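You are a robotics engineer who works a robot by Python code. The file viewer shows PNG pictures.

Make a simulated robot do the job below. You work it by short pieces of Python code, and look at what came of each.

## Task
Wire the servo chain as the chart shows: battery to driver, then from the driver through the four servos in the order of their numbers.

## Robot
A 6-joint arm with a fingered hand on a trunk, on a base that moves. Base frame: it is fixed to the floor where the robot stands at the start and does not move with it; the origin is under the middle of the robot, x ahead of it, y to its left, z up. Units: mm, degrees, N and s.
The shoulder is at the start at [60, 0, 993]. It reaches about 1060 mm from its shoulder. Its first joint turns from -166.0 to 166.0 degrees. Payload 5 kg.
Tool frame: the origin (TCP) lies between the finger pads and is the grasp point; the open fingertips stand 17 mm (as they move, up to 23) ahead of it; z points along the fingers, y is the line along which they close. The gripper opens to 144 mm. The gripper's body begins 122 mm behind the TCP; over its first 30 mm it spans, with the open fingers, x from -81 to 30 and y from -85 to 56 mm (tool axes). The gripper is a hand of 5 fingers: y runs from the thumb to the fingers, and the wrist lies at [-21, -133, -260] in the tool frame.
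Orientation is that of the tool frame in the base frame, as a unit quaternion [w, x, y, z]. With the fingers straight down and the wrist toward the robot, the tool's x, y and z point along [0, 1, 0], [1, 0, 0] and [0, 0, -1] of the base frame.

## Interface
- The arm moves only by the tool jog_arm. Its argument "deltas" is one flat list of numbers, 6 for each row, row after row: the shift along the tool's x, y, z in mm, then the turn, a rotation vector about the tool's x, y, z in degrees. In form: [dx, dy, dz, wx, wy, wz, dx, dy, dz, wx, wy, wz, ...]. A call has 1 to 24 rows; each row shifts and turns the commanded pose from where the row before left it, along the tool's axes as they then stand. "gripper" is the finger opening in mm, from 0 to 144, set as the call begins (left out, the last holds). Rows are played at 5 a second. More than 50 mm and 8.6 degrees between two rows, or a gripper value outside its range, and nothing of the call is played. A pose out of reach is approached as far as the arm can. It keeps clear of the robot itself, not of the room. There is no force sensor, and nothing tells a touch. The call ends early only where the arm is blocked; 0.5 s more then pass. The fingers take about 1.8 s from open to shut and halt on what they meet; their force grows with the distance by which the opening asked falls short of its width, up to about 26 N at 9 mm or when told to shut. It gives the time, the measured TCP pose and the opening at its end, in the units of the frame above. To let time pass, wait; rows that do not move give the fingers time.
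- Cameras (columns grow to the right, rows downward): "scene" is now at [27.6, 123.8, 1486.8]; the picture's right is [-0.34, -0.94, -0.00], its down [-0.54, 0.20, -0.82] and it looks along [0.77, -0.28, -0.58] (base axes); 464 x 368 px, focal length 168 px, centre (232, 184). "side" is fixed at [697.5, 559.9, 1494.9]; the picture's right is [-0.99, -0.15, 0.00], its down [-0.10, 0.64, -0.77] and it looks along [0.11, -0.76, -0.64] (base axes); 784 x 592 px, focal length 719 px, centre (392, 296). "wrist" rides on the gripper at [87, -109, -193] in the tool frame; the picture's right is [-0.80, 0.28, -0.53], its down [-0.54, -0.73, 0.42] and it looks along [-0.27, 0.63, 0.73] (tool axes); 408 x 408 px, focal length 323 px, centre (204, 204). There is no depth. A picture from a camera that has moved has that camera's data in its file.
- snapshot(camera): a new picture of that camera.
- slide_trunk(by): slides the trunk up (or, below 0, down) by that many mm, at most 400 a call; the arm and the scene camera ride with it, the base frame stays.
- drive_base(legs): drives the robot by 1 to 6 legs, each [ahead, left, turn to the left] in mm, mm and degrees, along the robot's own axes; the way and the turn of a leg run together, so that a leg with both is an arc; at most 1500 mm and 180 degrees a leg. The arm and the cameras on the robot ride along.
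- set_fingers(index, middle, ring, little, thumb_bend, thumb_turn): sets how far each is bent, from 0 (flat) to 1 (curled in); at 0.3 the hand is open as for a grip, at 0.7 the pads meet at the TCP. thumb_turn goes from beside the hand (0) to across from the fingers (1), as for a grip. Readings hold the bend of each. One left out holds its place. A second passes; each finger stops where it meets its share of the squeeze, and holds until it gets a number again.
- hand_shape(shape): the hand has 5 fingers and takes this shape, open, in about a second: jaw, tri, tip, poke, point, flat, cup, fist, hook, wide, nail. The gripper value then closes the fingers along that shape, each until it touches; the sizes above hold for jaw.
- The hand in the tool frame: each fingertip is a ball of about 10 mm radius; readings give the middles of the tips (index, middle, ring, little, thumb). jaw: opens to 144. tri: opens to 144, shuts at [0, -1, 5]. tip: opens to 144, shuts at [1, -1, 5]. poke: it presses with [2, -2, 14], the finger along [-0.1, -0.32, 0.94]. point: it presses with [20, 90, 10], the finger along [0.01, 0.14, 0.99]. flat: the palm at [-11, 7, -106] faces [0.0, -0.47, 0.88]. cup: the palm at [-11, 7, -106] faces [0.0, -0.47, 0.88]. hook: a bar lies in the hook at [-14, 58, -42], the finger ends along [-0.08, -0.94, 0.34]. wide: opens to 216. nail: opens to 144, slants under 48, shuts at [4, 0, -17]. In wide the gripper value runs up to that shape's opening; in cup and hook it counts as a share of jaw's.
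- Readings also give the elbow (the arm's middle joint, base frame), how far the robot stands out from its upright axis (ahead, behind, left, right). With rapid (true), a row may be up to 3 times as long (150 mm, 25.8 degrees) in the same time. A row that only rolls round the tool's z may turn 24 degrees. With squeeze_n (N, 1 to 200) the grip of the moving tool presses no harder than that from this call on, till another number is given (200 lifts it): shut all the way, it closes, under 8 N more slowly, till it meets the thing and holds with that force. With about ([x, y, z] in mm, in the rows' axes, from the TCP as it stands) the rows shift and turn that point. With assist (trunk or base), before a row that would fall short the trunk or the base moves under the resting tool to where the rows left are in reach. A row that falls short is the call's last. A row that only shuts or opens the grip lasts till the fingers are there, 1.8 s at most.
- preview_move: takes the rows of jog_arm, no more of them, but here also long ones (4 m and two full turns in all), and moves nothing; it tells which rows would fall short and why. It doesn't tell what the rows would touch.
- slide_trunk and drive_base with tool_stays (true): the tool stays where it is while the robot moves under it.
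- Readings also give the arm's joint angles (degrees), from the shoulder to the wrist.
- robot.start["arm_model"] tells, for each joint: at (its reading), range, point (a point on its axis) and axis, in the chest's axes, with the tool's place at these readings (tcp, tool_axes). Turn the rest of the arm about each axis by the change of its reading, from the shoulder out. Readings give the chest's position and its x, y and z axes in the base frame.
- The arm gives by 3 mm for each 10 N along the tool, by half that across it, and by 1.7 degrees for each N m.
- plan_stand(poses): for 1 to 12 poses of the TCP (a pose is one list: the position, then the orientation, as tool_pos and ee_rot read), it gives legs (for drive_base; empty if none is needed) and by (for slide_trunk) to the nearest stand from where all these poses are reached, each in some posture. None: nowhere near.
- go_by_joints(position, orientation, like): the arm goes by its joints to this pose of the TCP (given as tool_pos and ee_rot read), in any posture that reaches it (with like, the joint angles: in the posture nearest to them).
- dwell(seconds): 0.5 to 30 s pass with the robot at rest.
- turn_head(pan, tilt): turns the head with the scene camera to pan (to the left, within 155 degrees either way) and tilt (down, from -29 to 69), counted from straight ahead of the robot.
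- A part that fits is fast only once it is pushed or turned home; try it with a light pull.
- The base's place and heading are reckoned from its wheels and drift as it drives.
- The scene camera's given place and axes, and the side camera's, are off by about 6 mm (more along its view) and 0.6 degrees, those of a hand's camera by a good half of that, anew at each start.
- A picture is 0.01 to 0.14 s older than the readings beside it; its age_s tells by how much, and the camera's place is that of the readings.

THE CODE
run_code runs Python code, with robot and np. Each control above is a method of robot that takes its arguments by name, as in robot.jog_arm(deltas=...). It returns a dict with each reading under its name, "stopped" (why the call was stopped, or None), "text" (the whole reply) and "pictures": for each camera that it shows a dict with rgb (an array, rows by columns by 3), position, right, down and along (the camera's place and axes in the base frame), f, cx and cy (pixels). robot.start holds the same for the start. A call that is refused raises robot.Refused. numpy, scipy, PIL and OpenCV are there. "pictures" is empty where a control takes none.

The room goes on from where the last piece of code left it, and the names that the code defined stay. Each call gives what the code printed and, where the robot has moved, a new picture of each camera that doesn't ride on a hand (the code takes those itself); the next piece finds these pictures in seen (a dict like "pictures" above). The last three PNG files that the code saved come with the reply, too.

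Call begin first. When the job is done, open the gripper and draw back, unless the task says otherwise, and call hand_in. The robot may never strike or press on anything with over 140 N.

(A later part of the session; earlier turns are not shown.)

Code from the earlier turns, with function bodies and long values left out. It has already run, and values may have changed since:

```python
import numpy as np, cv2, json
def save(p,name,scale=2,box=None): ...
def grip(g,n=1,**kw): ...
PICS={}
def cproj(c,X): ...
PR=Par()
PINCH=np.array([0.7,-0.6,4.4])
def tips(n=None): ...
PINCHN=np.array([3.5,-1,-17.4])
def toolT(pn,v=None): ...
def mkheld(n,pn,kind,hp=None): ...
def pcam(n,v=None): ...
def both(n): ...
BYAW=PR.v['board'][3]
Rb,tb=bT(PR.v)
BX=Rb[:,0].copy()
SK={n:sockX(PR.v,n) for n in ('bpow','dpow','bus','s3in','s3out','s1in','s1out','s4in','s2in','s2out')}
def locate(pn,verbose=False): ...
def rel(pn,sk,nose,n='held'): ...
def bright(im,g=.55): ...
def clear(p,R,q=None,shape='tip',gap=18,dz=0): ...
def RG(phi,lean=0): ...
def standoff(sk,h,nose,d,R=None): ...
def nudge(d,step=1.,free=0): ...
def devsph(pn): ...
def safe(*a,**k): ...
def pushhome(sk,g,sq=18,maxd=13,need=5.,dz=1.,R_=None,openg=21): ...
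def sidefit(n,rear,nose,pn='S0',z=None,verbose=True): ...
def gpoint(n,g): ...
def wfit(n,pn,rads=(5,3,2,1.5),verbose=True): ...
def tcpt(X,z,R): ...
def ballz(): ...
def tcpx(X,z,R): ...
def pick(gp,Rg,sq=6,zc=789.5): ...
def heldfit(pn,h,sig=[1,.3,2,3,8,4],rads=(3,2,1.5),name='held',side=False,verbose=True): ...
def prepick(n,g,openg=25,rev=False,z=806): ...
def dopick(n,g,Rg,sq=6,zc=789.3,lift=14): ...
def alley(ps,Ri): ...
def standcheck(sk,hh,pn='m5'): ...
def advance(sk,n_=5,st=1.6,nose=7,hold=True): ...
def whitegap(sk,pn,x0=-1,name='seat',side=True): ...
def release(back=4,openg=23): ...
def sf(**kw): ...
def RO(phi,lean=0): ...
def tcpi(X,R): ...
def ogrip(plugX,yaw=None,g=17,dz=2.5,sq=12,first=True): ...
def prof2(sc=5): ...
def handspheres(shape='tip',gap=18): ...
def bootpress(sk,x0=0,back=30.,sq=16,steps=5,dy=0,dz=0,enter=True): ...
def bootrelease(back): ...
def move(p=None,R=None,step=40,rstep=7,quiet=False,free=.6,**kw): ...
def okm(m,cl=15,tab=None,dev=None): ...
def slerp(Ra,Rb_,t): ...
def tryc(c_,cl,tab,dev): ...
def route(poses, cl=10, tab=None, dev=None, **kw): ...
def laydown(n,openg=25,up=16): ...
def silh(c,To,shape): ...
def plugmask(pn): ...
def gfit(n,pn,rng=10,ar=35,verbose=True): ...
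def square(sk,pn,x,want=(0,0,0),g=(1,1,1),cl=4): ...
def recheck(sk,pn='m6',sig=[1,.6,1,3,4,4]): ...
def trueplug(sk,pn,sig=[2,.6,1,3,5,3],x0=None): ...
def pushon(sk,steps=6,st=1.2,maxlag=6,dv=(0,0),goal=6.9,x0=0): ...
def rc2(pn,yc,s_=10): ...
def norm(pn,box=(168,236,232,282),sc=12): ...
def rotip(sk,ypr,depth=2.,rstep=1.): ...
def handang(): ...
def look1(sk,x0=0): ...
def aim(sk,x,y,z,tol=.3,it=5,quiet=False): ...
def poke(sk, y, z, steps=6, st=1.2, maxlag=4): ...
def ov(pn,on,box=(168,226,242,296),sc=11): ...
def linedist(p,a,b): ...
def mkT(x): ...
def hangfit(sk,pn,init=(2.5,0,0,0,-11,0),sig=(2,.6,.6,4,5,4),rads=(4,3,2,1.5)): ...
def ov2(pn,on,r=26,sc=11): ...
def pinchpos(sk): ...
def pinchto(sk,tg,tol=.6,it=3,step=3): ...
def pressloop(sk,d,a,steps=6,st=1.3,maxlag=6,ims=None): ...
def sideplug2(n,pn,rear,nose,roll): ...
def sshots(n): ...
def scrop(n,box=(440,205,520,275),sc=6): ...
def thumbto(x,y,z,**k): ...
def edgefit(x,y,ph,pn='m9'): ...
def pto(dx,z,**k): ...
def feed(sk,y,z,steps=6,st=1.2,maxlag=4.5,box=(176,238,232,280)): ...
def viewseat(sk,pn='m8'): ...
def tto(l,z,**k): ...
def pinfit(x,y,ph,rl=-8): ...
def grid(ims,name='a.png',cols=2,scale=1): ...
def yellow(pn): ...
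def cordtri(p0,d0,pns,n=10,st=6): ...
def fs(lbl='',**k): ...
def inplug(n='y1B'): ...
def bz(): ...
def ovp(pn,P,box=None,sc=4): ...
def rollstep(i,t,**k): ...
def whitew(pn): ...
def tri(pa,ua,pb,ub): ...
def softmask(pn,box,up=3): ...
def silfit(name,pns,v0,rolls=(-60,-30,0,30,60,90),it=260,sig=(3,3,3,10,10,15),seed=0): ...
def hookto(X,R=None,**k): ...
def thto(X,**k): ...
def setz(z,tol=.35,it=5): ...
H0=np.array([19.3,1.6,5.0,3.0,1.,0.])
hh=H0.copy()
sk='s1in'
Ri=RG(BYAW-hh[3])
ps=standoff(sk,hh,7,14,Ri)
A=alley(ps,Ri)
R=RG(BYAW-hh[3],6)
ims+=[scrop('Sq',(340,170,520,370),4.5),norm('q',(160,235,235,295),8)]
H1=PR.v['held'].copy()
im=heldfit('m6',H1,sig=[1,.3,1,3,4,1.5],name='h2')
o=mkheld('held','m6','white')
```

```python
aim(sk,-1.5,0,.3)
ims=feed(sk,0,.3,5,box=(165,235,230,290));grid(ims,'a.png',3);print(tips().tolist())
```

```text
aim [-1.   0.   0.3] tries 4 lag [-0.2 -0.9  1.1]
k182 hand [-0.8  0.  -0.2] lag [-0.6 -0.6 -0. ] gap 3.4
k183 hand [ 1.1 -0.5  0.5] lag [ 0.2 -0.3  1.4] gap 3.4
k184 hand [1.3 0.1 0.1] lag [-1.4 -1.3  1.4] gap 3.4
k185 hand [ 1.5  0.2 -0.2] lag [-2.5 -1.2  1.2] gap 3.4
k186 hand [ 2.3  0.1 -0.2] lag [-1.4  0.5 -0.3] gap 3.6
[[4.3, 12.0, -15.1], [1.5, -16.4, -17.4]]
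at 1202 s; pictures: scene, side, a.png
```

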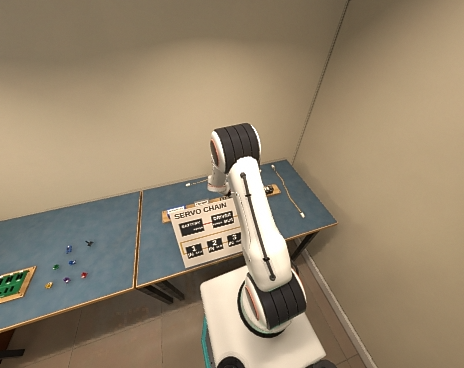

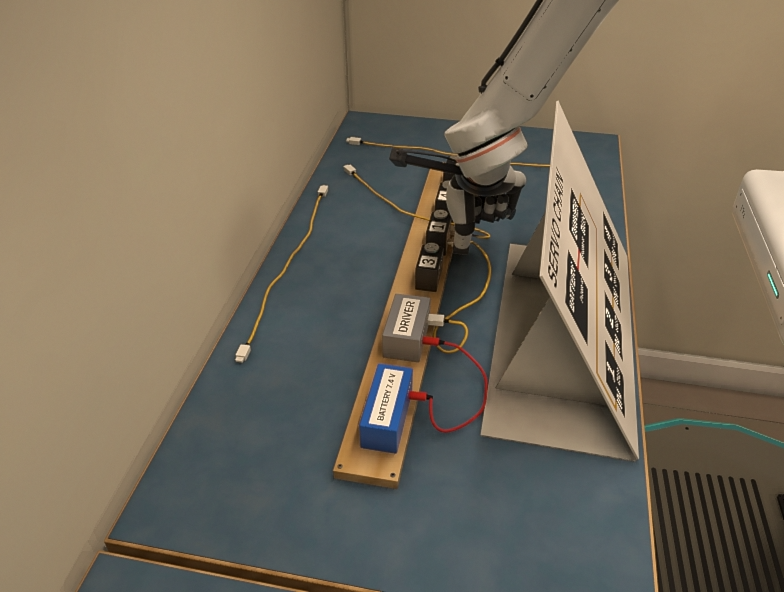

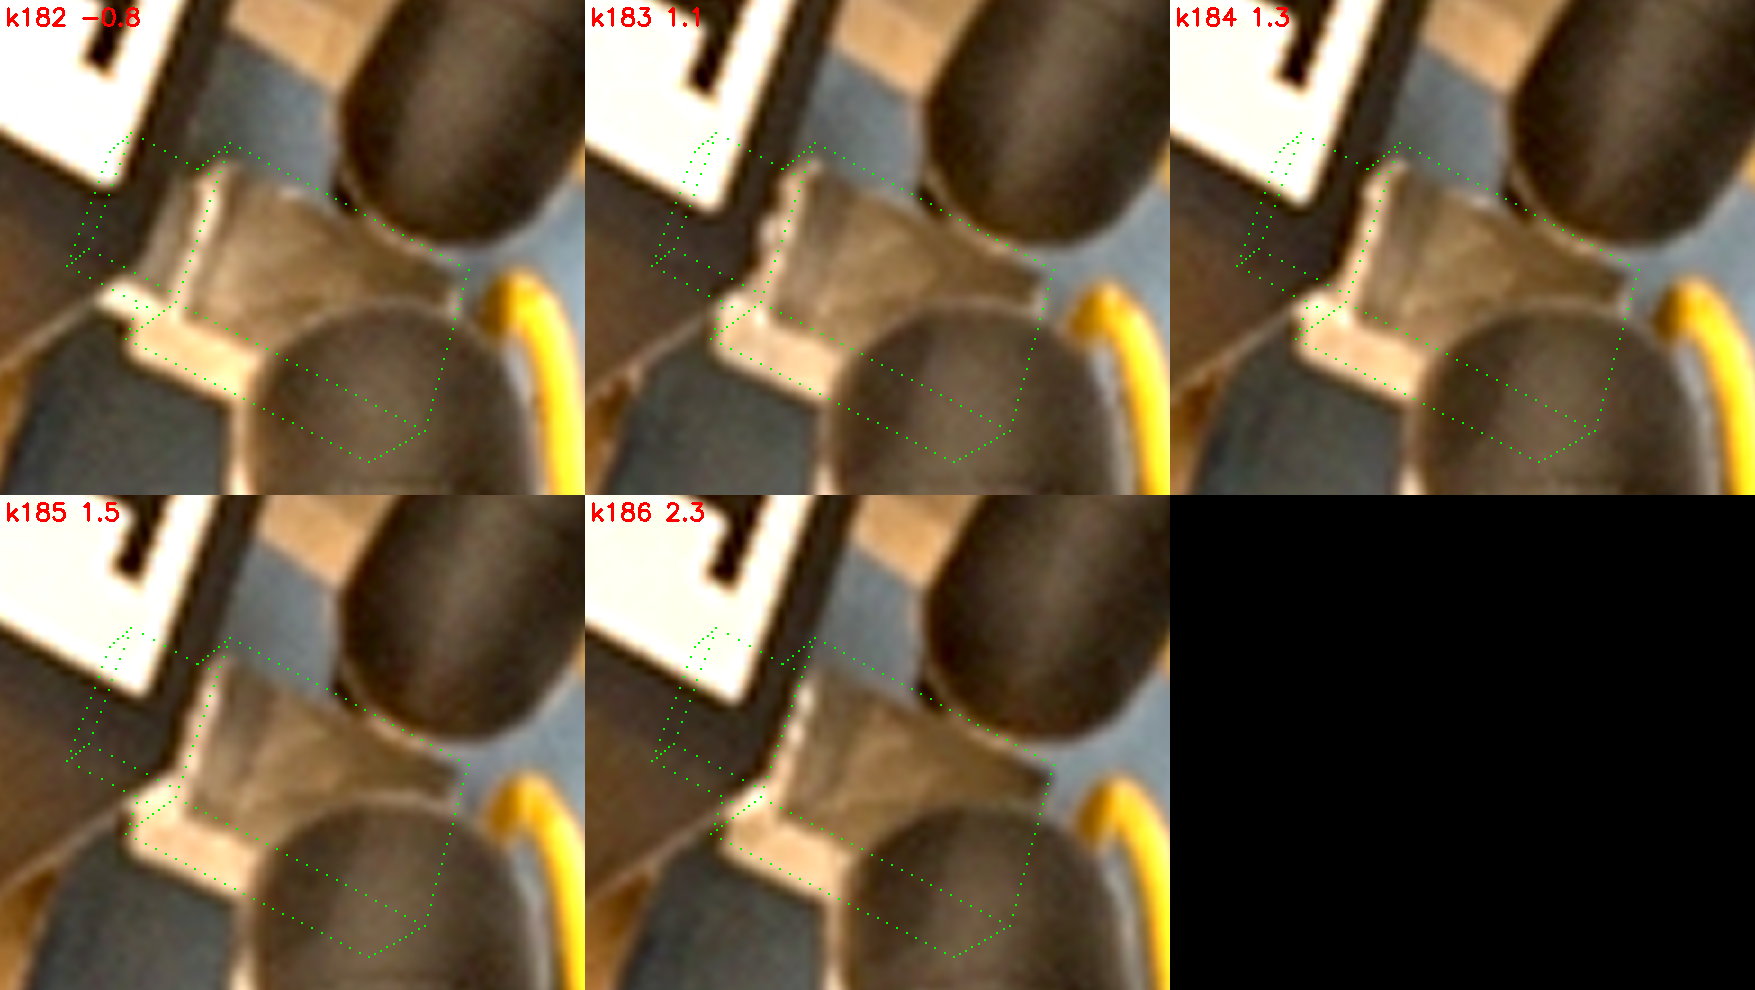

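```python
ims=feed(sk,0,.3,3,st=1.3,maxlag=5.5,box=(165,235,230,290));grid(ims,'a.png',3);print(tips().tolist())
```

```text
k187 hand [ 2.9 -0.1 -0.1] lag [-3.7 -0.3  0.4] gap 2.9
k188 hand [ 4.   0.2 -0.1] lag [-2.6 -1.9  0.2] gap 2.9
k189 hand [ 4.4  0.2 -0.2] lag [-3.8 -2.1  0.1] gap 2.9
[[4.9, 10.8, -14.7], [2.0, -15.8, -16.5]]
at 1204 s; pictures: scene, side, a.png
```

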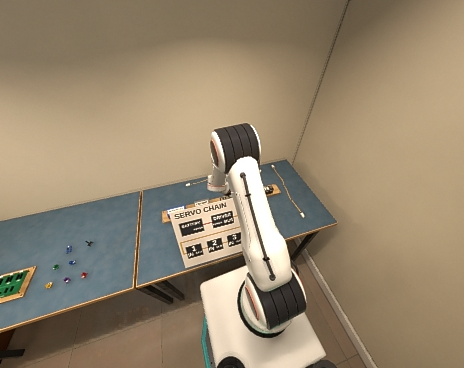

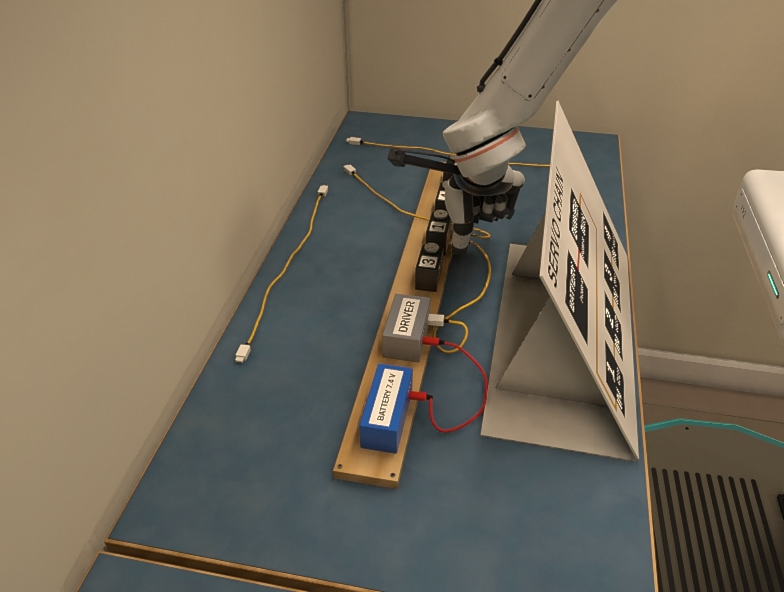

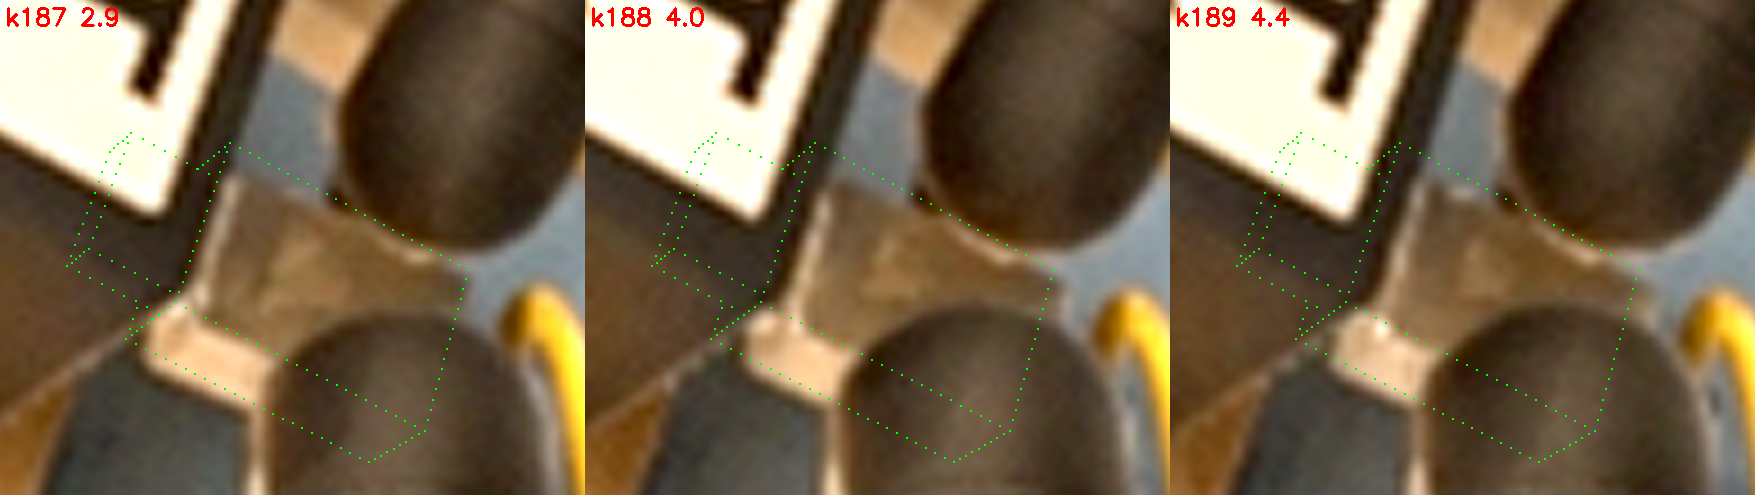

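```python
ims=[]
for n in ('k183','k186','k189'):
    devsph(n);d,a=hangfit(sk,n,(1.8,0,0,0,1,0),sig=(2,.4,.4,4,5,3),rads=(3,2,1.5));ims.append(ov(n,['seat'],(165,235,230,290),9))
both('q');ims+=[scrop('Sq',(430,210,500,270),8),norm('k189',(150,200,240,290),6)]
grid(ims,'a.png',3)
```

```text
s1in k183 tip [1.8, 0.4, -0.3] ang [1.5, 2.2, -0.3] +- [0.7, 0.3, 0.4, 2.5, 4.2, 1.4]
  s1in k186 tip [2.3, 0.5, -0.3] ang [-1.3, 0.8, -0.6] +- [0.8, 0.3, 0.4, 2.4, 3.8, 1.5]
  s1in k189 tip [2.9, 0.3, -0.1] ang [-1.7, -0.2, 0.2] +- [1.1, 0.3, 0.4, 2.6, 4.2, 1.8]
at 1204 s; pictures: a.png
```

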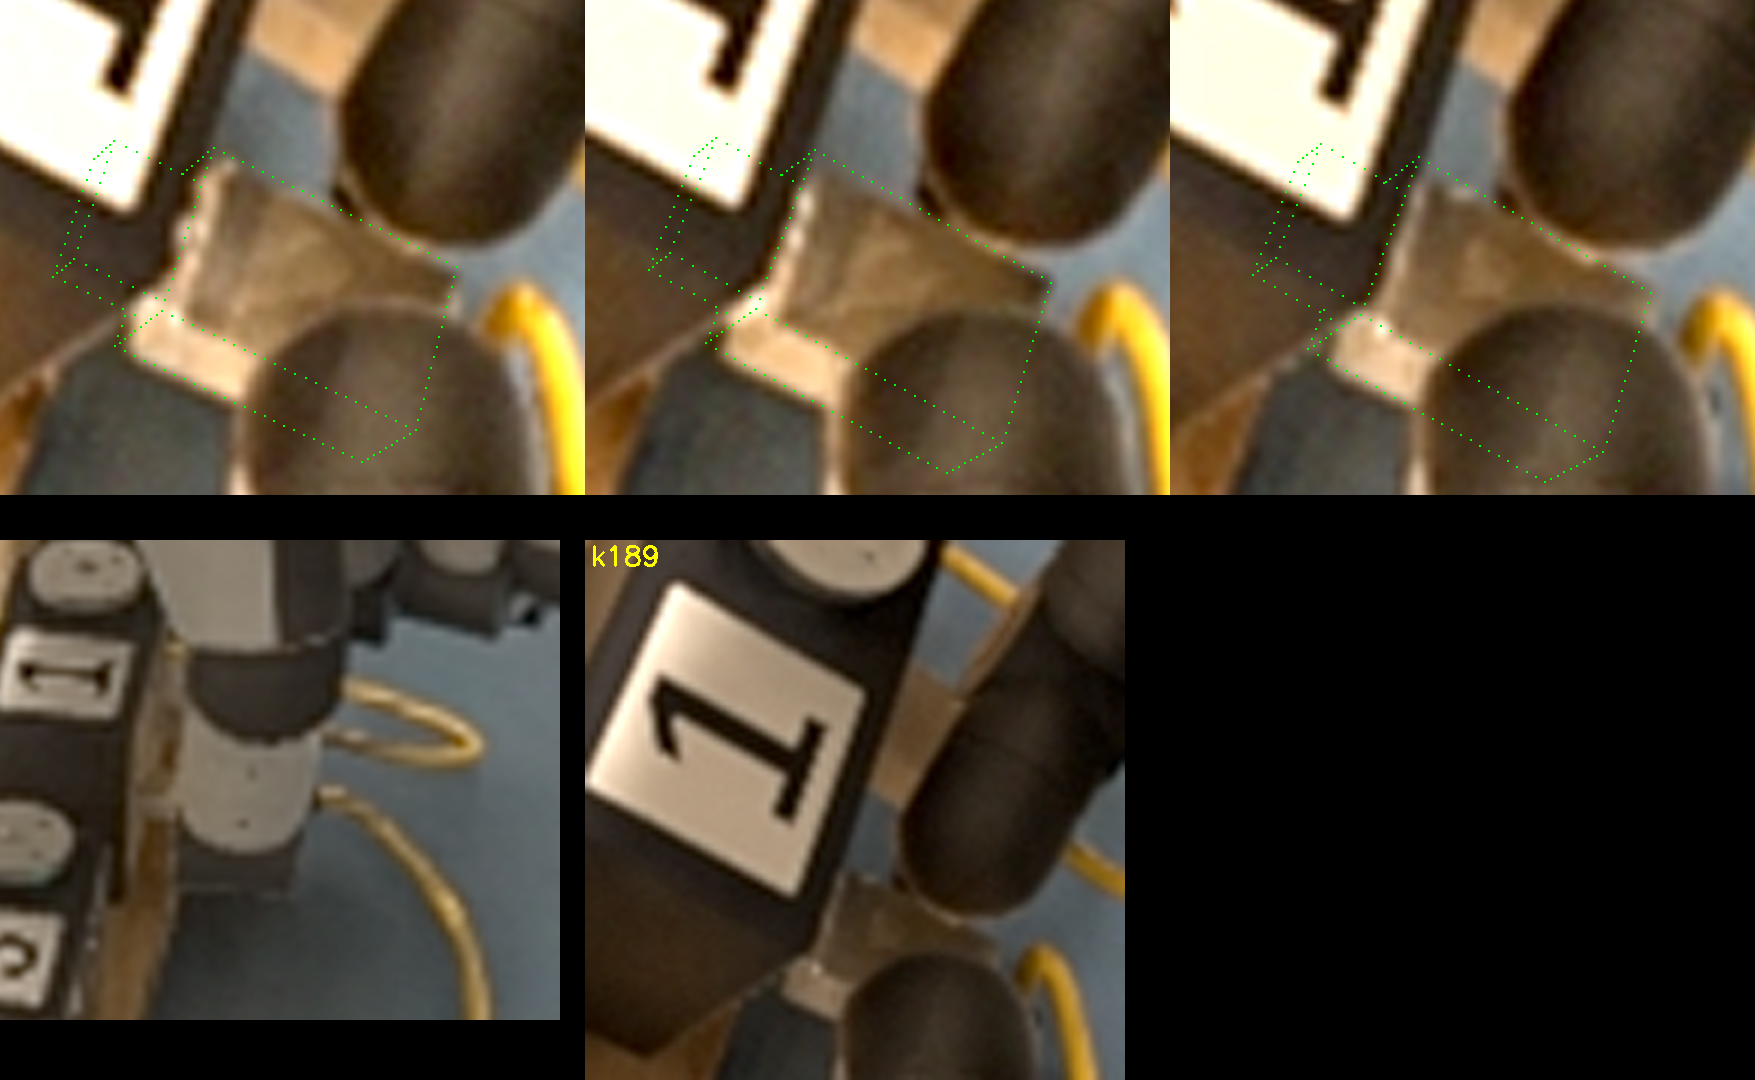

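```python
r=grip(0,n=3,squeeze_n=21);print(r['finger_gap'],tips().tolist())
ims=feed(sk,0,.3,3,st=1.2,maxlag=5.2,box=(165,235,230,290));grid(ims,'a.png',3);print(tips().tolist())
```

```text
2.9 [[5.8, 11.1, -15.3], [2.5, -16.6, -16.3]]
k190 hand [ 2.  -2.5 -2. ] lag [-7.7 -2.1 -1.3] gap 0.0
[[11.9, 3.5, -18.3], [3.8, -9.5, -19.8]]
at 1205 s; pictures: scene, side, a.png
```

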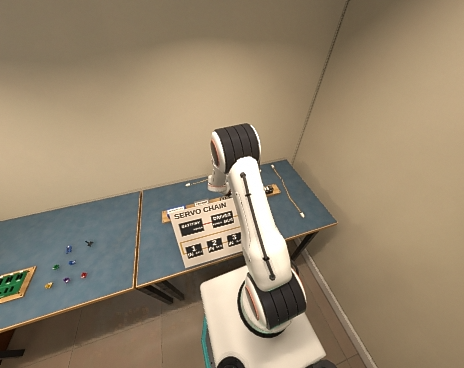

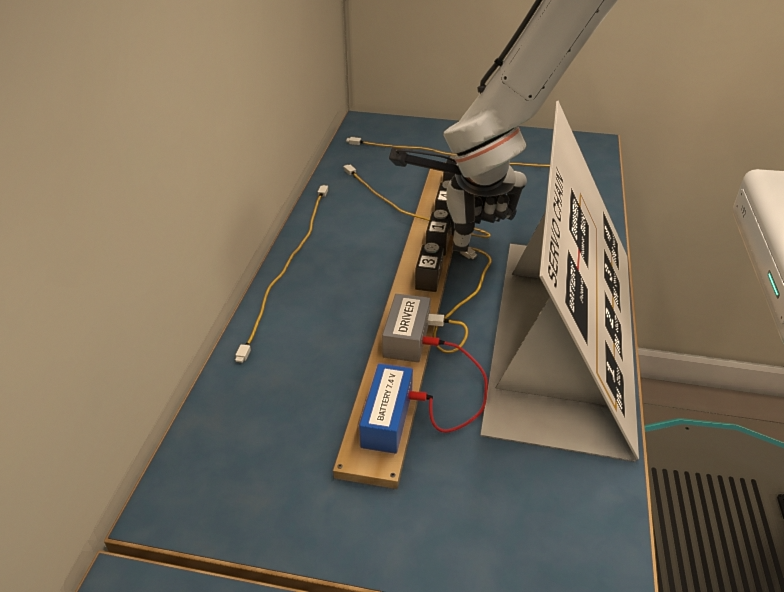

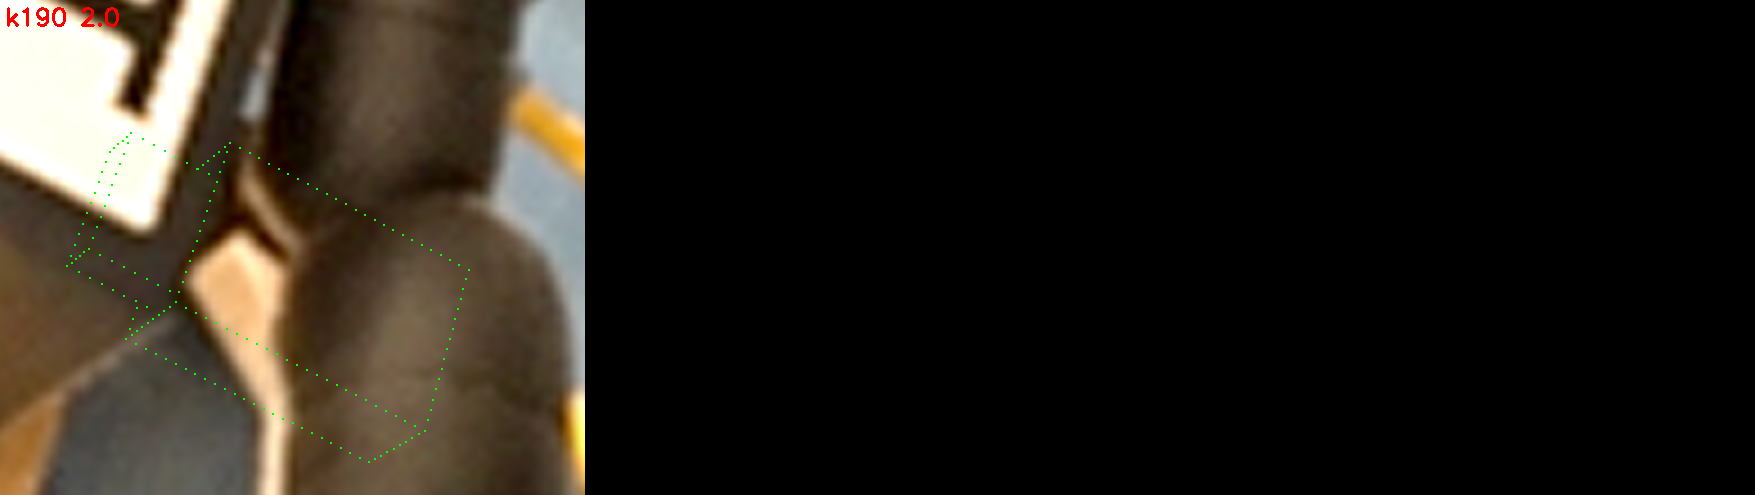

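```python
nudge([-11,0,1],3);grip(16,n=2,squeeze_n=6);nudge([-6,0,14],4,free=.5);nudge([-4,0,20],6,free=.6)
both('q');locate('q');grid([norm('q',(110,180,290,340),5),scrop('Sq',(400,190,520,300),7)],'a.png')
```

```text
at 1210 s; pictures: scene, side, a.png
```

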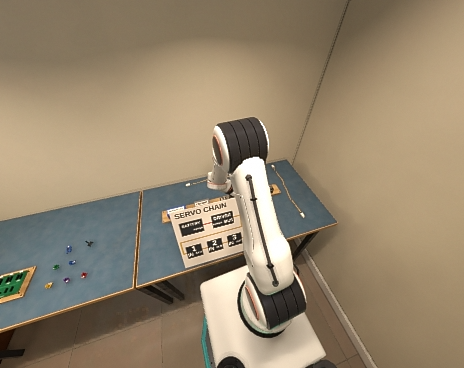

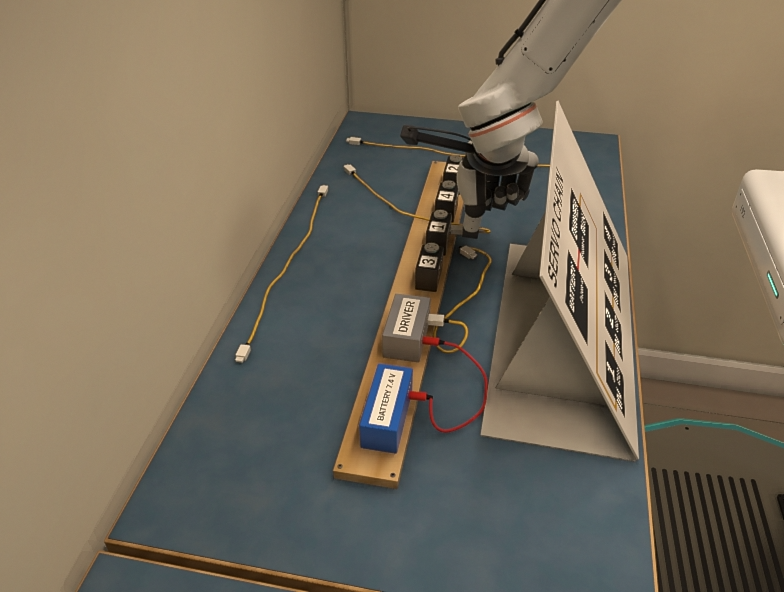

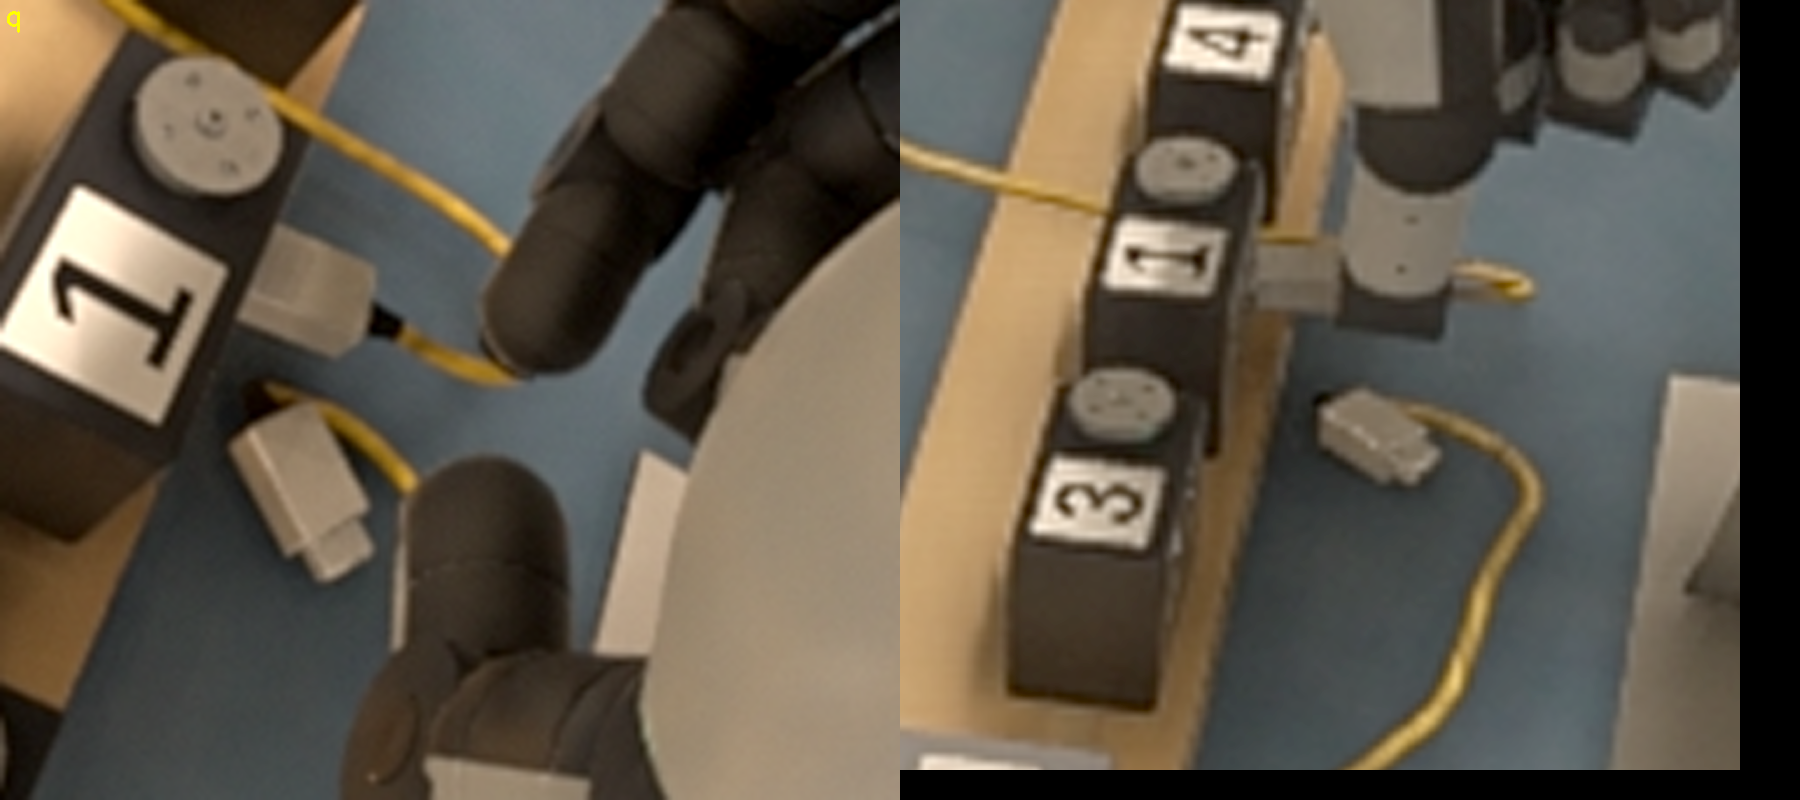

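```python
ks=[k for k in PICS if k.startswith('k') and k[1:].isdigit()];ks.sort(key=lambda s:int(s[1:]))
for k in ks:
    P=PICS[k];Rt,t=toolT(k);pin=t+Rt@(PINCHN if P.get('shape')=='nail' else PINCH)
    s=min(SK,key=lambda a:np.linalg.norm(SK[a]-pin));print(k,P.get('shape'),s,np.round(Rb.T@(pin-SK[s]),1).tolist(),P.get('gap'),end=' | ')
    if int(k[1:])%2==0: print()
```

```text
k1 nail dpow [-33.5, -0.2, 4.2] 5.4 | k2 nail dpow [-24.6, -0.5, 4.8] 5.4 | 
k3 nail dpow [-20.6, 1.7, 6.6] 5.4 | k4 nail dpow [-19.0, 1.7, 6.7] 5.3 | 
k5 nail dpow [-18.2, 1.3, 7.0] 5.0 | k6 nail dpow [-16.7, 1.5, 7.5] 5.1 | 
k7 nail dpow [-15.8, 0.6, 6.4] 3.7 | k8 nail dpow [-14.9, 0.5, 6.3] 3.6 | 
k9 nail dpow [-13.5, 0.6, 6.2] 3.7 | k10 nail dpow [-12.1, 0.3, 6.5] 3.8 | 
k11 nail dpow [-20.2, -0.0, -1.5] 4.3 | k12 nail dpow [-19.8, 0.0, -1.7] 4.3 | 
k13 nail dpow [-19.8, 0.0, -1.9] 4.3 | k14 nail dpow [-19.4, -0.3, -1.7] 4.2 | 
k15 nail dpow [-18.3, -0.8, -2.8] 4.1 | k16 nail dpow [-17.6, -0.7, -2.8] 4.1 | 
k17 nail dpow [-14.7, -0.4, -1.8] 4.0 | k18 nail dpow [-14.4, -0.2, -1.4] 4.0 | 
k19 nail bpow [-40.1, -0.1, 6.1] 1.9 | k20 nail bpow [-32.6, -0.2, 10.0] 1.9 | 
k21 nail bpow [-32.6, -0.2, 10.0] 1.9 | k22 nail bpow [-28.0, -1.0, 9.8] 1.9 | 
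k23 nail bpow [-28.2, -0.6, 9.8] 1.9 | k24 nail bpow [-27.4, -0.0, 9.8] 1.9 | 
k25 nail bpow [-25.7, -0.3, 10.2] 1.9 | k26 nail bpow [-24.7, -0.6, 10.1] 1.8 | 
k27 nail bpow [-23.6, -0.3, 10.1] 1.8 | k28 nail bpow [-22.0, -0.3, 10.4] 1.9 | 
k29 nail bpow [-21.2, -0.5, 10.5] 1.9 | k30 nail bpow [-20.0, -1.2, 10.4] 1.9 | 
k31 nail bpow [-19.0, -1.0, 10.2] 1.9 | k32 nail bpow [-22.0, 1.2, 1.4] 4.0 | 
k33 nail bpow [-21.7, 1.1, 1.5] 4.0 | k34 nail bpow [-21.0, 0.8, 1.1] 4.0 | 
k35 nail bpow [-20.6, 1.0, 0.7] 3.9 | k36 nail bpow [-19.6, 0.7, 0.4] 3.9 | 
k37 nail bpow [-17.8, 0.6, 0.6] 3.9 | k38 nail bpow [-16.3, 0.8, 0.7] 3.9 | 
k39 nail bpow [-15.7, 0.9, 0.7] 3.8 | k40 nail bus [-35.7, 2.9, 6.9] 9.6 | 
k41 nail bus [-27.3, 1.5, 8.3] 9.6 | k42 nail bus [-27.3, 1.5, 8.3] 9.6 | 
k43 nail bus [-22.9, 2.0, 9.0] 9.6 | k44 nail bus [-23.4, 2.0, 7.6] 9.6 | 
k45 nail bus [-24.3, 1.4, 7.4] 9.6 | k46 nail bus [-22.1, 1.8, 7.8] 9.6 | 
k47 nail bus [-21.7, 1.3, 8.1] 9.6 | k48 nail bus [-20.1, 0.9, 8.2] 9.6 | 
k49 nail bus [-18.6, 1.4, 8.4] 9.6 | k50 nail bus [-17.8, 1.4, 8.0] 9.6 | 
k51 nail bus [-16.8, 1.4, 8.4] 9.0 | k52 nail bus [-15.9, 1.1, 8.3] 9.0 | 
k53 nail bus [-14.9, 1.1, 8.6] 9.0 | k54 nail bus [-14.3, 1.2, 8.3] 8.9 | 
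k55 nail bus [-12.3, 1.0, 8.7] 9.1 | k56 nail bus [-11.3, 1.3, 8.3] 9.2 | 
k57 fingers bus [-22.5, 20.7, -5.0] 27.7 | k58 fingers bus [-21.7, 20.3, -5.1] 27.8 | 
k59 fingers bus [-20.6, 20.5, -5.2] 27.4 | k60 fingers bus [-19.8, 20.6, -5.2] 27.4 | 
k61 fingers bus [-18.6, 20.6, -5.1] 27.0 | k62 tip bus [-31.3, 1.1, -0.2] 0.2 | 
k63 tip bus [-31.0, 0.8, -0.5] 0.2 | k64 tip bus [-30.8, 0.5, -0.9] 0.2 | 
k65 tip bus [-30.8, 0.4, -0.6] 0.2 | k66 tip bus [-30.2, 0.3, -0.7] 0.2 | 
k67 tip bus [-29.7, 0.2, -1.3] 0.2 | k68 tip bus [-29.3, 0.2, -1.9] 0.2 | 
k69 tip dpow [-30.6, 0.4, -1.6] 0.1 | k70 tip dpow [-30.2, 0.3, -1.7] 0.1 | 
k71 tip dpow [-29.9, 0.0, -1.5] 0.1 | k72 tip dpow [-29.3, 0.2, -1.9] 0.1 | 
k73 tip dpow [-28.6, 0.2, -1.8] 0.1 | k74 tip dpow [-28.0, 0.1, -1.9] 0.1 | 
k75 nail s1in [-33.3, 3.3, 8.1] 9.1 | k76 nail s1in [-28.7, 1.1, 6.7] 9.1 | 
k77 nail s1in [-28.0, 2.1, 7.2] 9.1 | k78 nail s1in [-27.3, 1.5, 7.6] 9.1 | 
k79 nail s1in [-25.1, 2.2, 7.5] 9.1 | k80 nail s1in [-23.7, 2.1, 6.8] 9.1 | 
k81 nail s1in [-22.7, 2.3, 6.9] 9.1 | k82 nail s1in [-21.1, 2.6, 6.4] 9.1 | 
k83 nail s1in [-20.2, 2.8, 6.6] 9.1 | k84 nail s1in [-19.4, 2.5, 7.0] 9.1 | 
k85 nail s1in [-18.9, 2.8, 6.8] 8.8 | k86 nail s1in [-18.6, 2.5, 6.7] 8.8 | 
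k87 nail s1in [-19.2, 2.6, 7.7] 8.5 | k88 nail s1in [-19.3, 2.5, 5.8] 8.5 | 
k89 nail s1in [-19.3, 2.4, 6.1] 8.4 | k90 nail s1in [-19.3, 2.9, 6.6] 8.4 | 
k91 nail s1in [-19.3, 2.3, 6.8] 8.5 | k92 nail s1in [-19.3, 2.4, 6.8] 8.5 | 
k93 nail s1in [-19.1, 2.6, 7.0] 8.1 | k94 nail s1in [-18.5, 2.5, 6.9] 8.0 | 
k95 nail s1in [-18.4, 2.5, 6.9] 8.1 | k96 nail s1in [-18.0, 2.4, 7.0] 8.1 | 
k97 nail s1in [-17.5, 2.6, 7.0] 8.1 | k98 nail s1in [-17.3, 2.5, 7.0] 8.1 | 
k99 nail s1in [-30.9, 0.5, 7.6] 7.9 | k100 nail s1in [-26.1, 0.8, 8.6] 7.9 | 
k101 nail s1in [-27.3, 1.3, 8.3] 7.9 | k102 nail s1in [-27.3, 1.3, 8.3] 7.9 | 
k103 nail s1in [-23.1, 1.9, 8.3] 7.9 | k104 nail s1in [-23.4, 1.7, 8.1] 7.9 | 
k105 nail s1in [-24.1, 1.2, 8.4] 7.9 | k106 nail s1in [-23.5, 0.5, 8.7] 7.9 | 
k107 nail s1in [-22.2, 0.4, 8.4] 8.1 | k108 nail s1in [-21.2, 0.5, 8.6] 8.0 | 
k109 nail s1in [-20.5, 0.8, 8.4] 8.0 | k110 nail s1in [-19.0, 0.5, 7.6] 8.0 | 
k111 nail s1in [-19.0, 0.5, 7.7] 8.0 | k112 nail s1in [-18.5, 0.3, 7.6] 8.2 | 
k113 nail s1in [-18.1, -0.4, 7.4] 8.2 | k114 nail s1in [-17.9, -1.1, 7.6] 8.2 | 
k115 nail s1in [-17.6, -1.2, 7.7] 8.2 | k116 nail s1in [-19.0, 0.3, 7.8] 8.3 | 
k117 nail s1in [-19.2, 0.6, 7.6] 8.3 | k118 nail s1in [-19.5, 1.2, 7.4] 8.2 | 
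k119 nail s1in [-19.8, 2.4, 7.6] 8.2 | k120 nail s1in [-19.6, 2.7, 7.6] 8.3 | 
k121 nail s1in [-19.8, 3.4, 7.2] 8.4 | k122 nail s1in [-30.4, 1.6, 7.0] 8.3 | 
k123 nail s1in [-25.6, 0.9, 9.3] 8.3 | k124 nail s1in [-25.6, 0.9, 9.3] 8.3 | 
k125 nail s1in [-22.3, 0.8, 9.4] 7.0 | k126 nail s1in [-20.7, 0.7, 9.8] 6.6 | 
k127 nail s1in [-19.6, 0.9, 9.3] 6.6 | k128 nail s1in [-19.3, 1.1, 9.6] 6.6 | 
k129 nail s1in [-18.3, 0.7, 9.4] 6.5 | k130 nail s1in [-17.9, 0.5, 8.8] 7.0 | 
k131 nail s1in [-17.6, 0.3, 9.0] 7.0 | k132 nail s1in [-16.6, 0.5, 9.0] 7.0 | 
k133 nail s1in [-15.3, 0.6, 8.9] 7.0 | k134 nail s1in [-14.7, 0.7, 9.4] 7.0 | 
k135 nail s1in [-14.1, 0.6, 9.1] 7.0 | k136 nail s1in [-13.9, 0.6, 9.2] 7.0 | 
k137 nail s1in [-14.6, 0.5, 9.6] 6.3 | k138 nail s1in [-14.4, 0.8, 9.6] 11.8 | 
k139 tip s1in [-34.1, 0.7, 13.1] 15.0 | k140 tip s1in [-36.7, -2.0, -8.1] 15.0 | 
k141 tip s1in [-35.6, -2.4, -7.5] 15.0 | k142 tip s1in [-36.0, -2.7, -7.8] 0.1 | 
k143 tip s1in [-36.5, -1.5, -3.2] 0.1 | k144 tip s1in [-36.9, -0.5, 0.2] 0.1 | 
k145 tip s1in [-36.4, -0.5, 1.6] 0.1 | k146 tip s1in [-39.6, -2.2, 1.2] 0.1 | 
k147 tip s1in [-39.1, -2.7, 1.0] 0.1 | k148 tip s1in [-39.1, -1.9, 1.0] 0.1 | 
k149 tip s1in [-39.2, -1.4, 1.2] 0.1 | k150 tip s1in [-39.1, -1.2, 1.2] 0.1 | 
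k151 tip s1in [-38.5, -1.4, 0.5] 0.1 | k152 nail s1out [-29.6, 1.9, 6.9] 10.2 | 
k153 nail s1out [-27.1, 1.9, 7.2] 10.0 | k154 nail s1out [-27.1, 1.9, 7.2] 10.0 | 
k155 nail s1out [-24.5, 1.4, 6.5] 10.0 | k156 nail s1out [-24.8, 1.4, 7.0] 10.0 | 
k157 nail s1out [-23.5, 1.4, 7.5] 10.6 | k158 nail s1out [-23.0, 1.4, 7.0] 10.6 | 
k159 nail s1out [-22.1, 1.6, 7.0] 10.6 | k160 nail s1out [-21.4, 1.7, 7.3] 10.6 | 
k161 nail s1out [-20.9, 1.7, 6.6] 10.9 | k162 nail s1out [-20.0, 1.3, 7.3] 9.0 | 
k163 nail s1out [-19.5, 1.5, 7.3] 9.0 | k164 nail s1out [-18.1, 1.7, 6.8] 9.0 | 
k165 nail s1out [-17.1, 1.6, 7.2] 9.0 | k166 nail s1out [-16.7, 1.5, 7.4] 9.0 | 
k167 nail s1out [-14.0, 1.5, 8.0] 8.9 | k168 nail s1out [-13.5, 1.7, 7.6] 9.0 | 
k169 nail s1out [-13.3, 1.7, 7.7] 8.9 | k170 nail s1out [-12.8, 1.7, 7.1] 8.9 | 
k171 nail s1out [-12.6, 1.7, 7.4] 8.9 | k172 nail s1out [-13.5, 2.2, 7.7] 8.8 | 
k173 nail s1out [-14.5, 2.1, 7.3] 8.9 | k174 nail s1in [-33.2, -0.8, 12.0] 3.6 | 
k175 nail s1in [-27.6, -1.3, 14.0] 3.6 | k176 nail s1in [-27.6, -0.6, 13.2] 3.6 | 
k177 nail s1in [-27.6, -0.6, 13.2] 3.6 | k178 nail s1in [-26.7, -0.6, 12.6] 3.6 | 
k179 nail s1in [-25.1, -1.2, 13.4] 3.4 | k180 nail s1in [-24.9, -1.3, 13.4] 3.4 | 
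k181 nail s1in [-25.0, -0.9, 13.0] 3.4 | k182 nail s1in [-24.8, -0.8, 12.5] 3.4 | 
k183 nail s1in [-22.9, -1.4, 13.2] 3.4 | k184 nail s1in [-22.8, -0.8, 12.8] 3.4 | 
k185 nail s1in [-22.5, -0.6, 12.5] 3.4 | k186 nail s1in [-21.7, -0.7, 12.4] 3.6 | 
k187 nail s1in [-21.1, -1.0, 12.7] 2.9 | k188 nail s1in [-20.0, -0.6, 12.6] 2.9 | 
k189 nail s1in [-19.6, -0.6, 12.5] 2.9 | k190 nail s1in [-22.1, -3.1, 10.7] 0.0 |
at 1210 s; pictures: none, as the robot has not moved
```

```python
def rect(pn,sk,z=4.4,xr=(-34,6),yr=(-14,14),sc=10):
    # view warped to the plug's top plane, board axes: x to the right... 
    xs=np.arange(xr[0],xr[1],1/sc);ys=np.arange(yr[1],yr[0],-1/sc);X,Y=np.meshgrid(xs,ys)
    W=SK[sk]+np.stack([X,Y,np.full_like(X,z)],-1)@Rb.T;u=cproj(pcam(pn),W)-.5
    im=cv2.remap(PICS[pn]['rgb'],u[...,0].astype(np.float32),u[...,1].astype(np.float32),cv2.INTER_CUBIC).astype(np.float32)
    lo,hi=np.percentile(im,1),np.percentile(im,97);im=(np.clip((im-lo)/(hi-lo),0,1)**.8*255).astype(np.uint8).copy()
    for x in (-27,-22,-5,0):
        i=int((x-xr[0])*sc);im[::6,i]=(0,255,0)
    cv2.putText(im,pn,(3,20),0,.7,(255,0,0),2);return im
ims=[rect('k%d'%k,'s1out') for k in (158,160,162,164,165,166,167,170)]+[rect('k%d'%k,'s1in') for k in (81,83,86,98,127,130,133,136)]+[rect('k%d'%k,'s1in') for k in (183,185,187,189)]
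grid(ims,'a.png',4)
```

```text
at 1210 s; pictures: a.png
```

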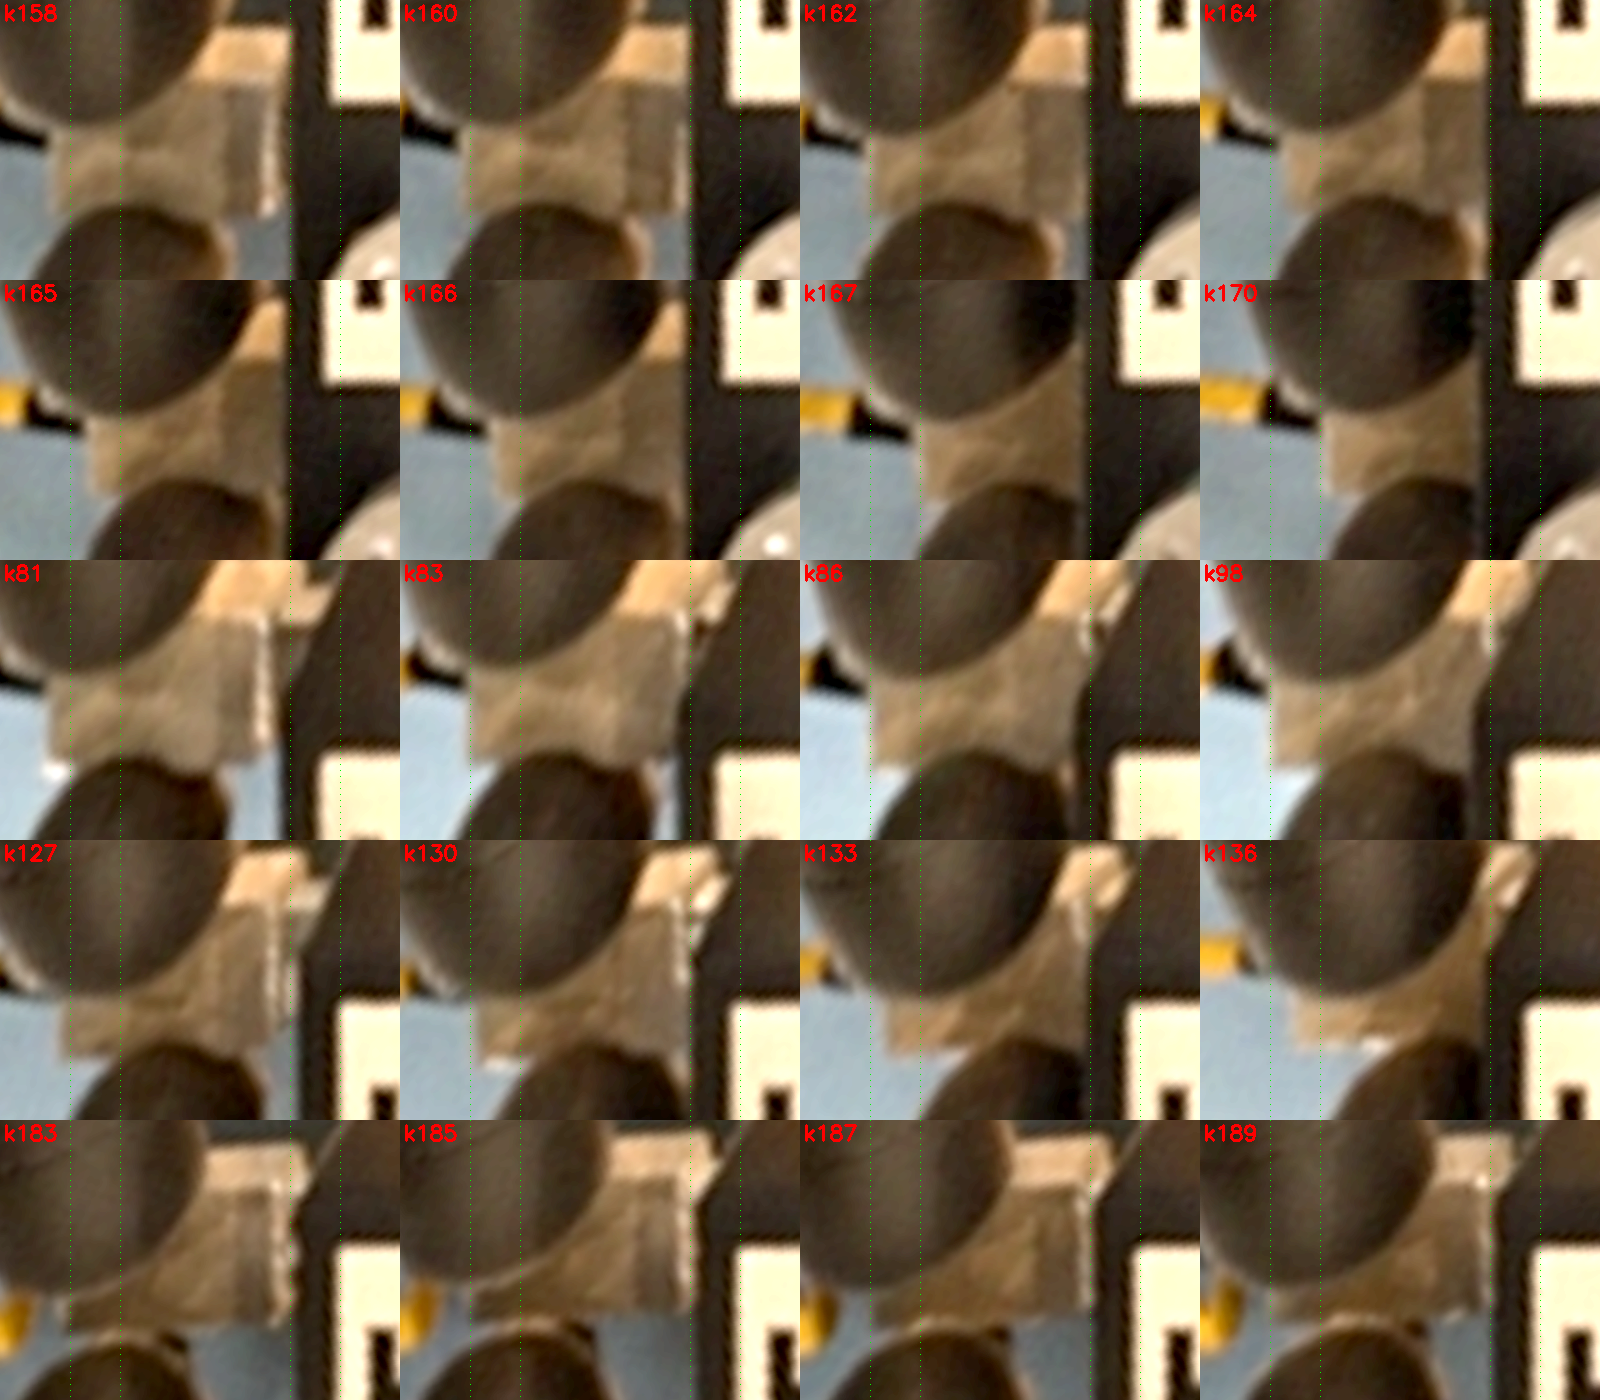

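```python
L=[]
for n,P in PICS.items():
    if P['rgb'].shape[1]!=408: continue
    try: c=pcam(n)
    except Exception as e: continue
    for s in ('bus','s3in','s3out','s1in','s1out','s4in','s2in'):
        d=c[0]-SK[s];D=np.linalg.norm(d);cs=-(d@BX)/D;u=cproj(c,SK[s][None])[0]
        if cs>.15 and (-d)@c[1][:,2]>0 and 10<u[0]<398 and 10<u[1]<398: L.append((cs/D**2*1e5,n,s,round(D),round(cs,2)))
L.sort(reverse=True);print(len(PICS),L[:40])
```

```text
363 [(np.float64(2.3759215551530803), 's4a', 's4in', 132, np.float64(0.42)), (np.float64(2.0590928973799727), 's3a', 's3in', 138, np.float64(0.39)), (np.float64(2.050876556395595), 's1a', 's1in', 149, np.float64(0.45)), (np.float64(1.7277041274631395), 'drva', 'bus', 156, np.float64(0.42)), (np.float64(1.689287983637203), 's1a', 's1out', 159, np.float64(0.43)), (np.float64(1.6626674454400352), 's3a', 's3out', 148, np.float64(0.36)), (np.float64(1.0649015446675858), 'drvb', 'bus', 182, np.float64(0.35)), (np.float64(0.9138789046216479), 's1a', 's4in', 195, np.float64(0.35)), (np.float64(0.8459258606218972), 's3a', 's1in', 185, np.float64(0.29)), (np.float64(0.8330628760757882), 's4a', 's2in', 187, np.float64(0.29)), (np.float64(0.8010685782363308), 'drva', 's3in', 201, np.float64(0.32)), (np.float64(0.791812800596561), 'bata', 'bus', 263, np.float64(0.55)), (np.float64(0.7248740930051917), 'batc', 'bus', 251, np.float64(0.46)), (np.float64(0.6043764059024584), 's3a', 's1out', 207, np.float64(0.26)), (np.float64(0.5972275257940612), 'drva', 's3out', 222, np.float64(0.29)), (np.float64(0.42532916899713774), 'drvb', 's3in', 247, np.float64(0.26)), (np.float64(0.40949355155433687), 'batb', 'bus', 255, np.float64(0.27)), (np.float64(0.3516407414044284), 's1a', 's2in', 268, np.float64(0.25)), (np.float64(0.3303451568119477), 'bata',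 's3in', 352, np.float64(0.41)), (np.float64(0.32381019866294464), 'drvb', 's3out', 270, np.float64(0.24)), (np.float64(0.3220121377931784), 'drva', 's1in', 272, np.float64(0.24)), (np.float64(0.3052394912926556), 's3a', 's4in', 260, np.float64(0.21)), (np.float64(0.27909670329947756), 'batc', 's3in', 345, np.float64(0.33)), (np.float64(0.263928479155017), 'bata', 's3out', 379, np.float64(0.38)), (np.float64(0.2350388540227452), 'p0', 'bus', 525, np.float64(0.65)), (np.float64(0.22018028489306063), 'batc', 's3out', 373, np.float64(0.31)), (np.float64(0.21436980828872487), 'p1', 'bus', 537, np.float64(0.62)), (np.float64(0.19779290614916403), 'p2', 'bus', 540, np.float64(0.58)), (np.float64(0.16957778315398714), 'bata', 's1in', 439, np.float64(0.33)), (np.float64(0.15295070611378808), 'p0', 's3in', 606, np.float64(0.56)), (np.float64(0.14059723328462415), 'bata', 's1out', 468, np.float64(0.31)), (np.float64(0.13920173193500618), 'p1', 's3in', 620, np.float64(0.54)), (np.float64(0.13882289366396772), 'batc', 's1in', 435, np.float64(0.26)), (np.float64(0.13557937777589504), 'p0', 's3out', 631, np.float64(0.54)), (np.float64(0.1308960742980353), 's3a', 's2in', 345, np.float64(0.16)), (np.float64(0.12703601799721545), 'p2', 's3in', 626, np.float64(0.5)), (np.float64(0.12342040171476262), 'p1', 's3out', 645, np.float64(0.51)), (np.float64(0.1144003128634013), 'batc', 's1out', 464, np.float64(0.25)), (np.float64(0.11241583168535607), 'p2', 's3out', 652, np.float64(0.48)), (np.float64(0.10547095757283018), 'p0', 's1in', 686, np.float64(0.5))]
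at 1210 s; pictures: none, as the robot has not moved
```

```python
def face(pn,sk,yr=(16,-46),zr=(20,-18),sc=14,x=0):
    ys=np.arange(yr[0],yr[1],-1/sc);zs=np.arange(zr[0],zr[1],-1/sc);Y,Z=np.meshgrid(ys,zs)
    W=SK[sk]+np.stack([np.full_like(Y,x),Y,Z],-1)@Rb.T;u=cproj(pcam(pn),W)-.5
    im=cv2.remap(PICS[pn]['rgb'],u[...,0].astype(np.float32),u[...,1].astype(np.float32),cv2.INTER_CUBIC).astype(np.float32)
    lo,hi=np.percentile(im,.5),np.percentile(im,99);im=(np.clip((im-lo)/(hi-lo),0,1)**.6*255).astype(np.uint8).copy()
    for y0 in (0,-30):
        for yy in (-5.2,5.2):
            for zz in (-2,2): cv2.circle(im,(int((yr[0]-y0-yy)*sc),int((zr[0]-zz)*sc)),2,(0,255,0),-1)
    cv2.putText(im,pn,(3,20),0,.7,(255,0,0),2);return im
grid([face('s1a','s1in'),face('s3a','s3in'),face('s4a','s4in'),face('drva','bus')],'a.png',2)
u=cproj(pcam('s1a'),SK['s1in'][None])[0].astype(int);print(u)
save(bright(PICS['s1a']['rgb'],.6),'b.png',9,(max(u[0]-90,0),max(u[1]-80,0),u[0]+90,u[1]+80))
```

```text
[134  51]
at 1210 s; pictures: a.png, b.png
```

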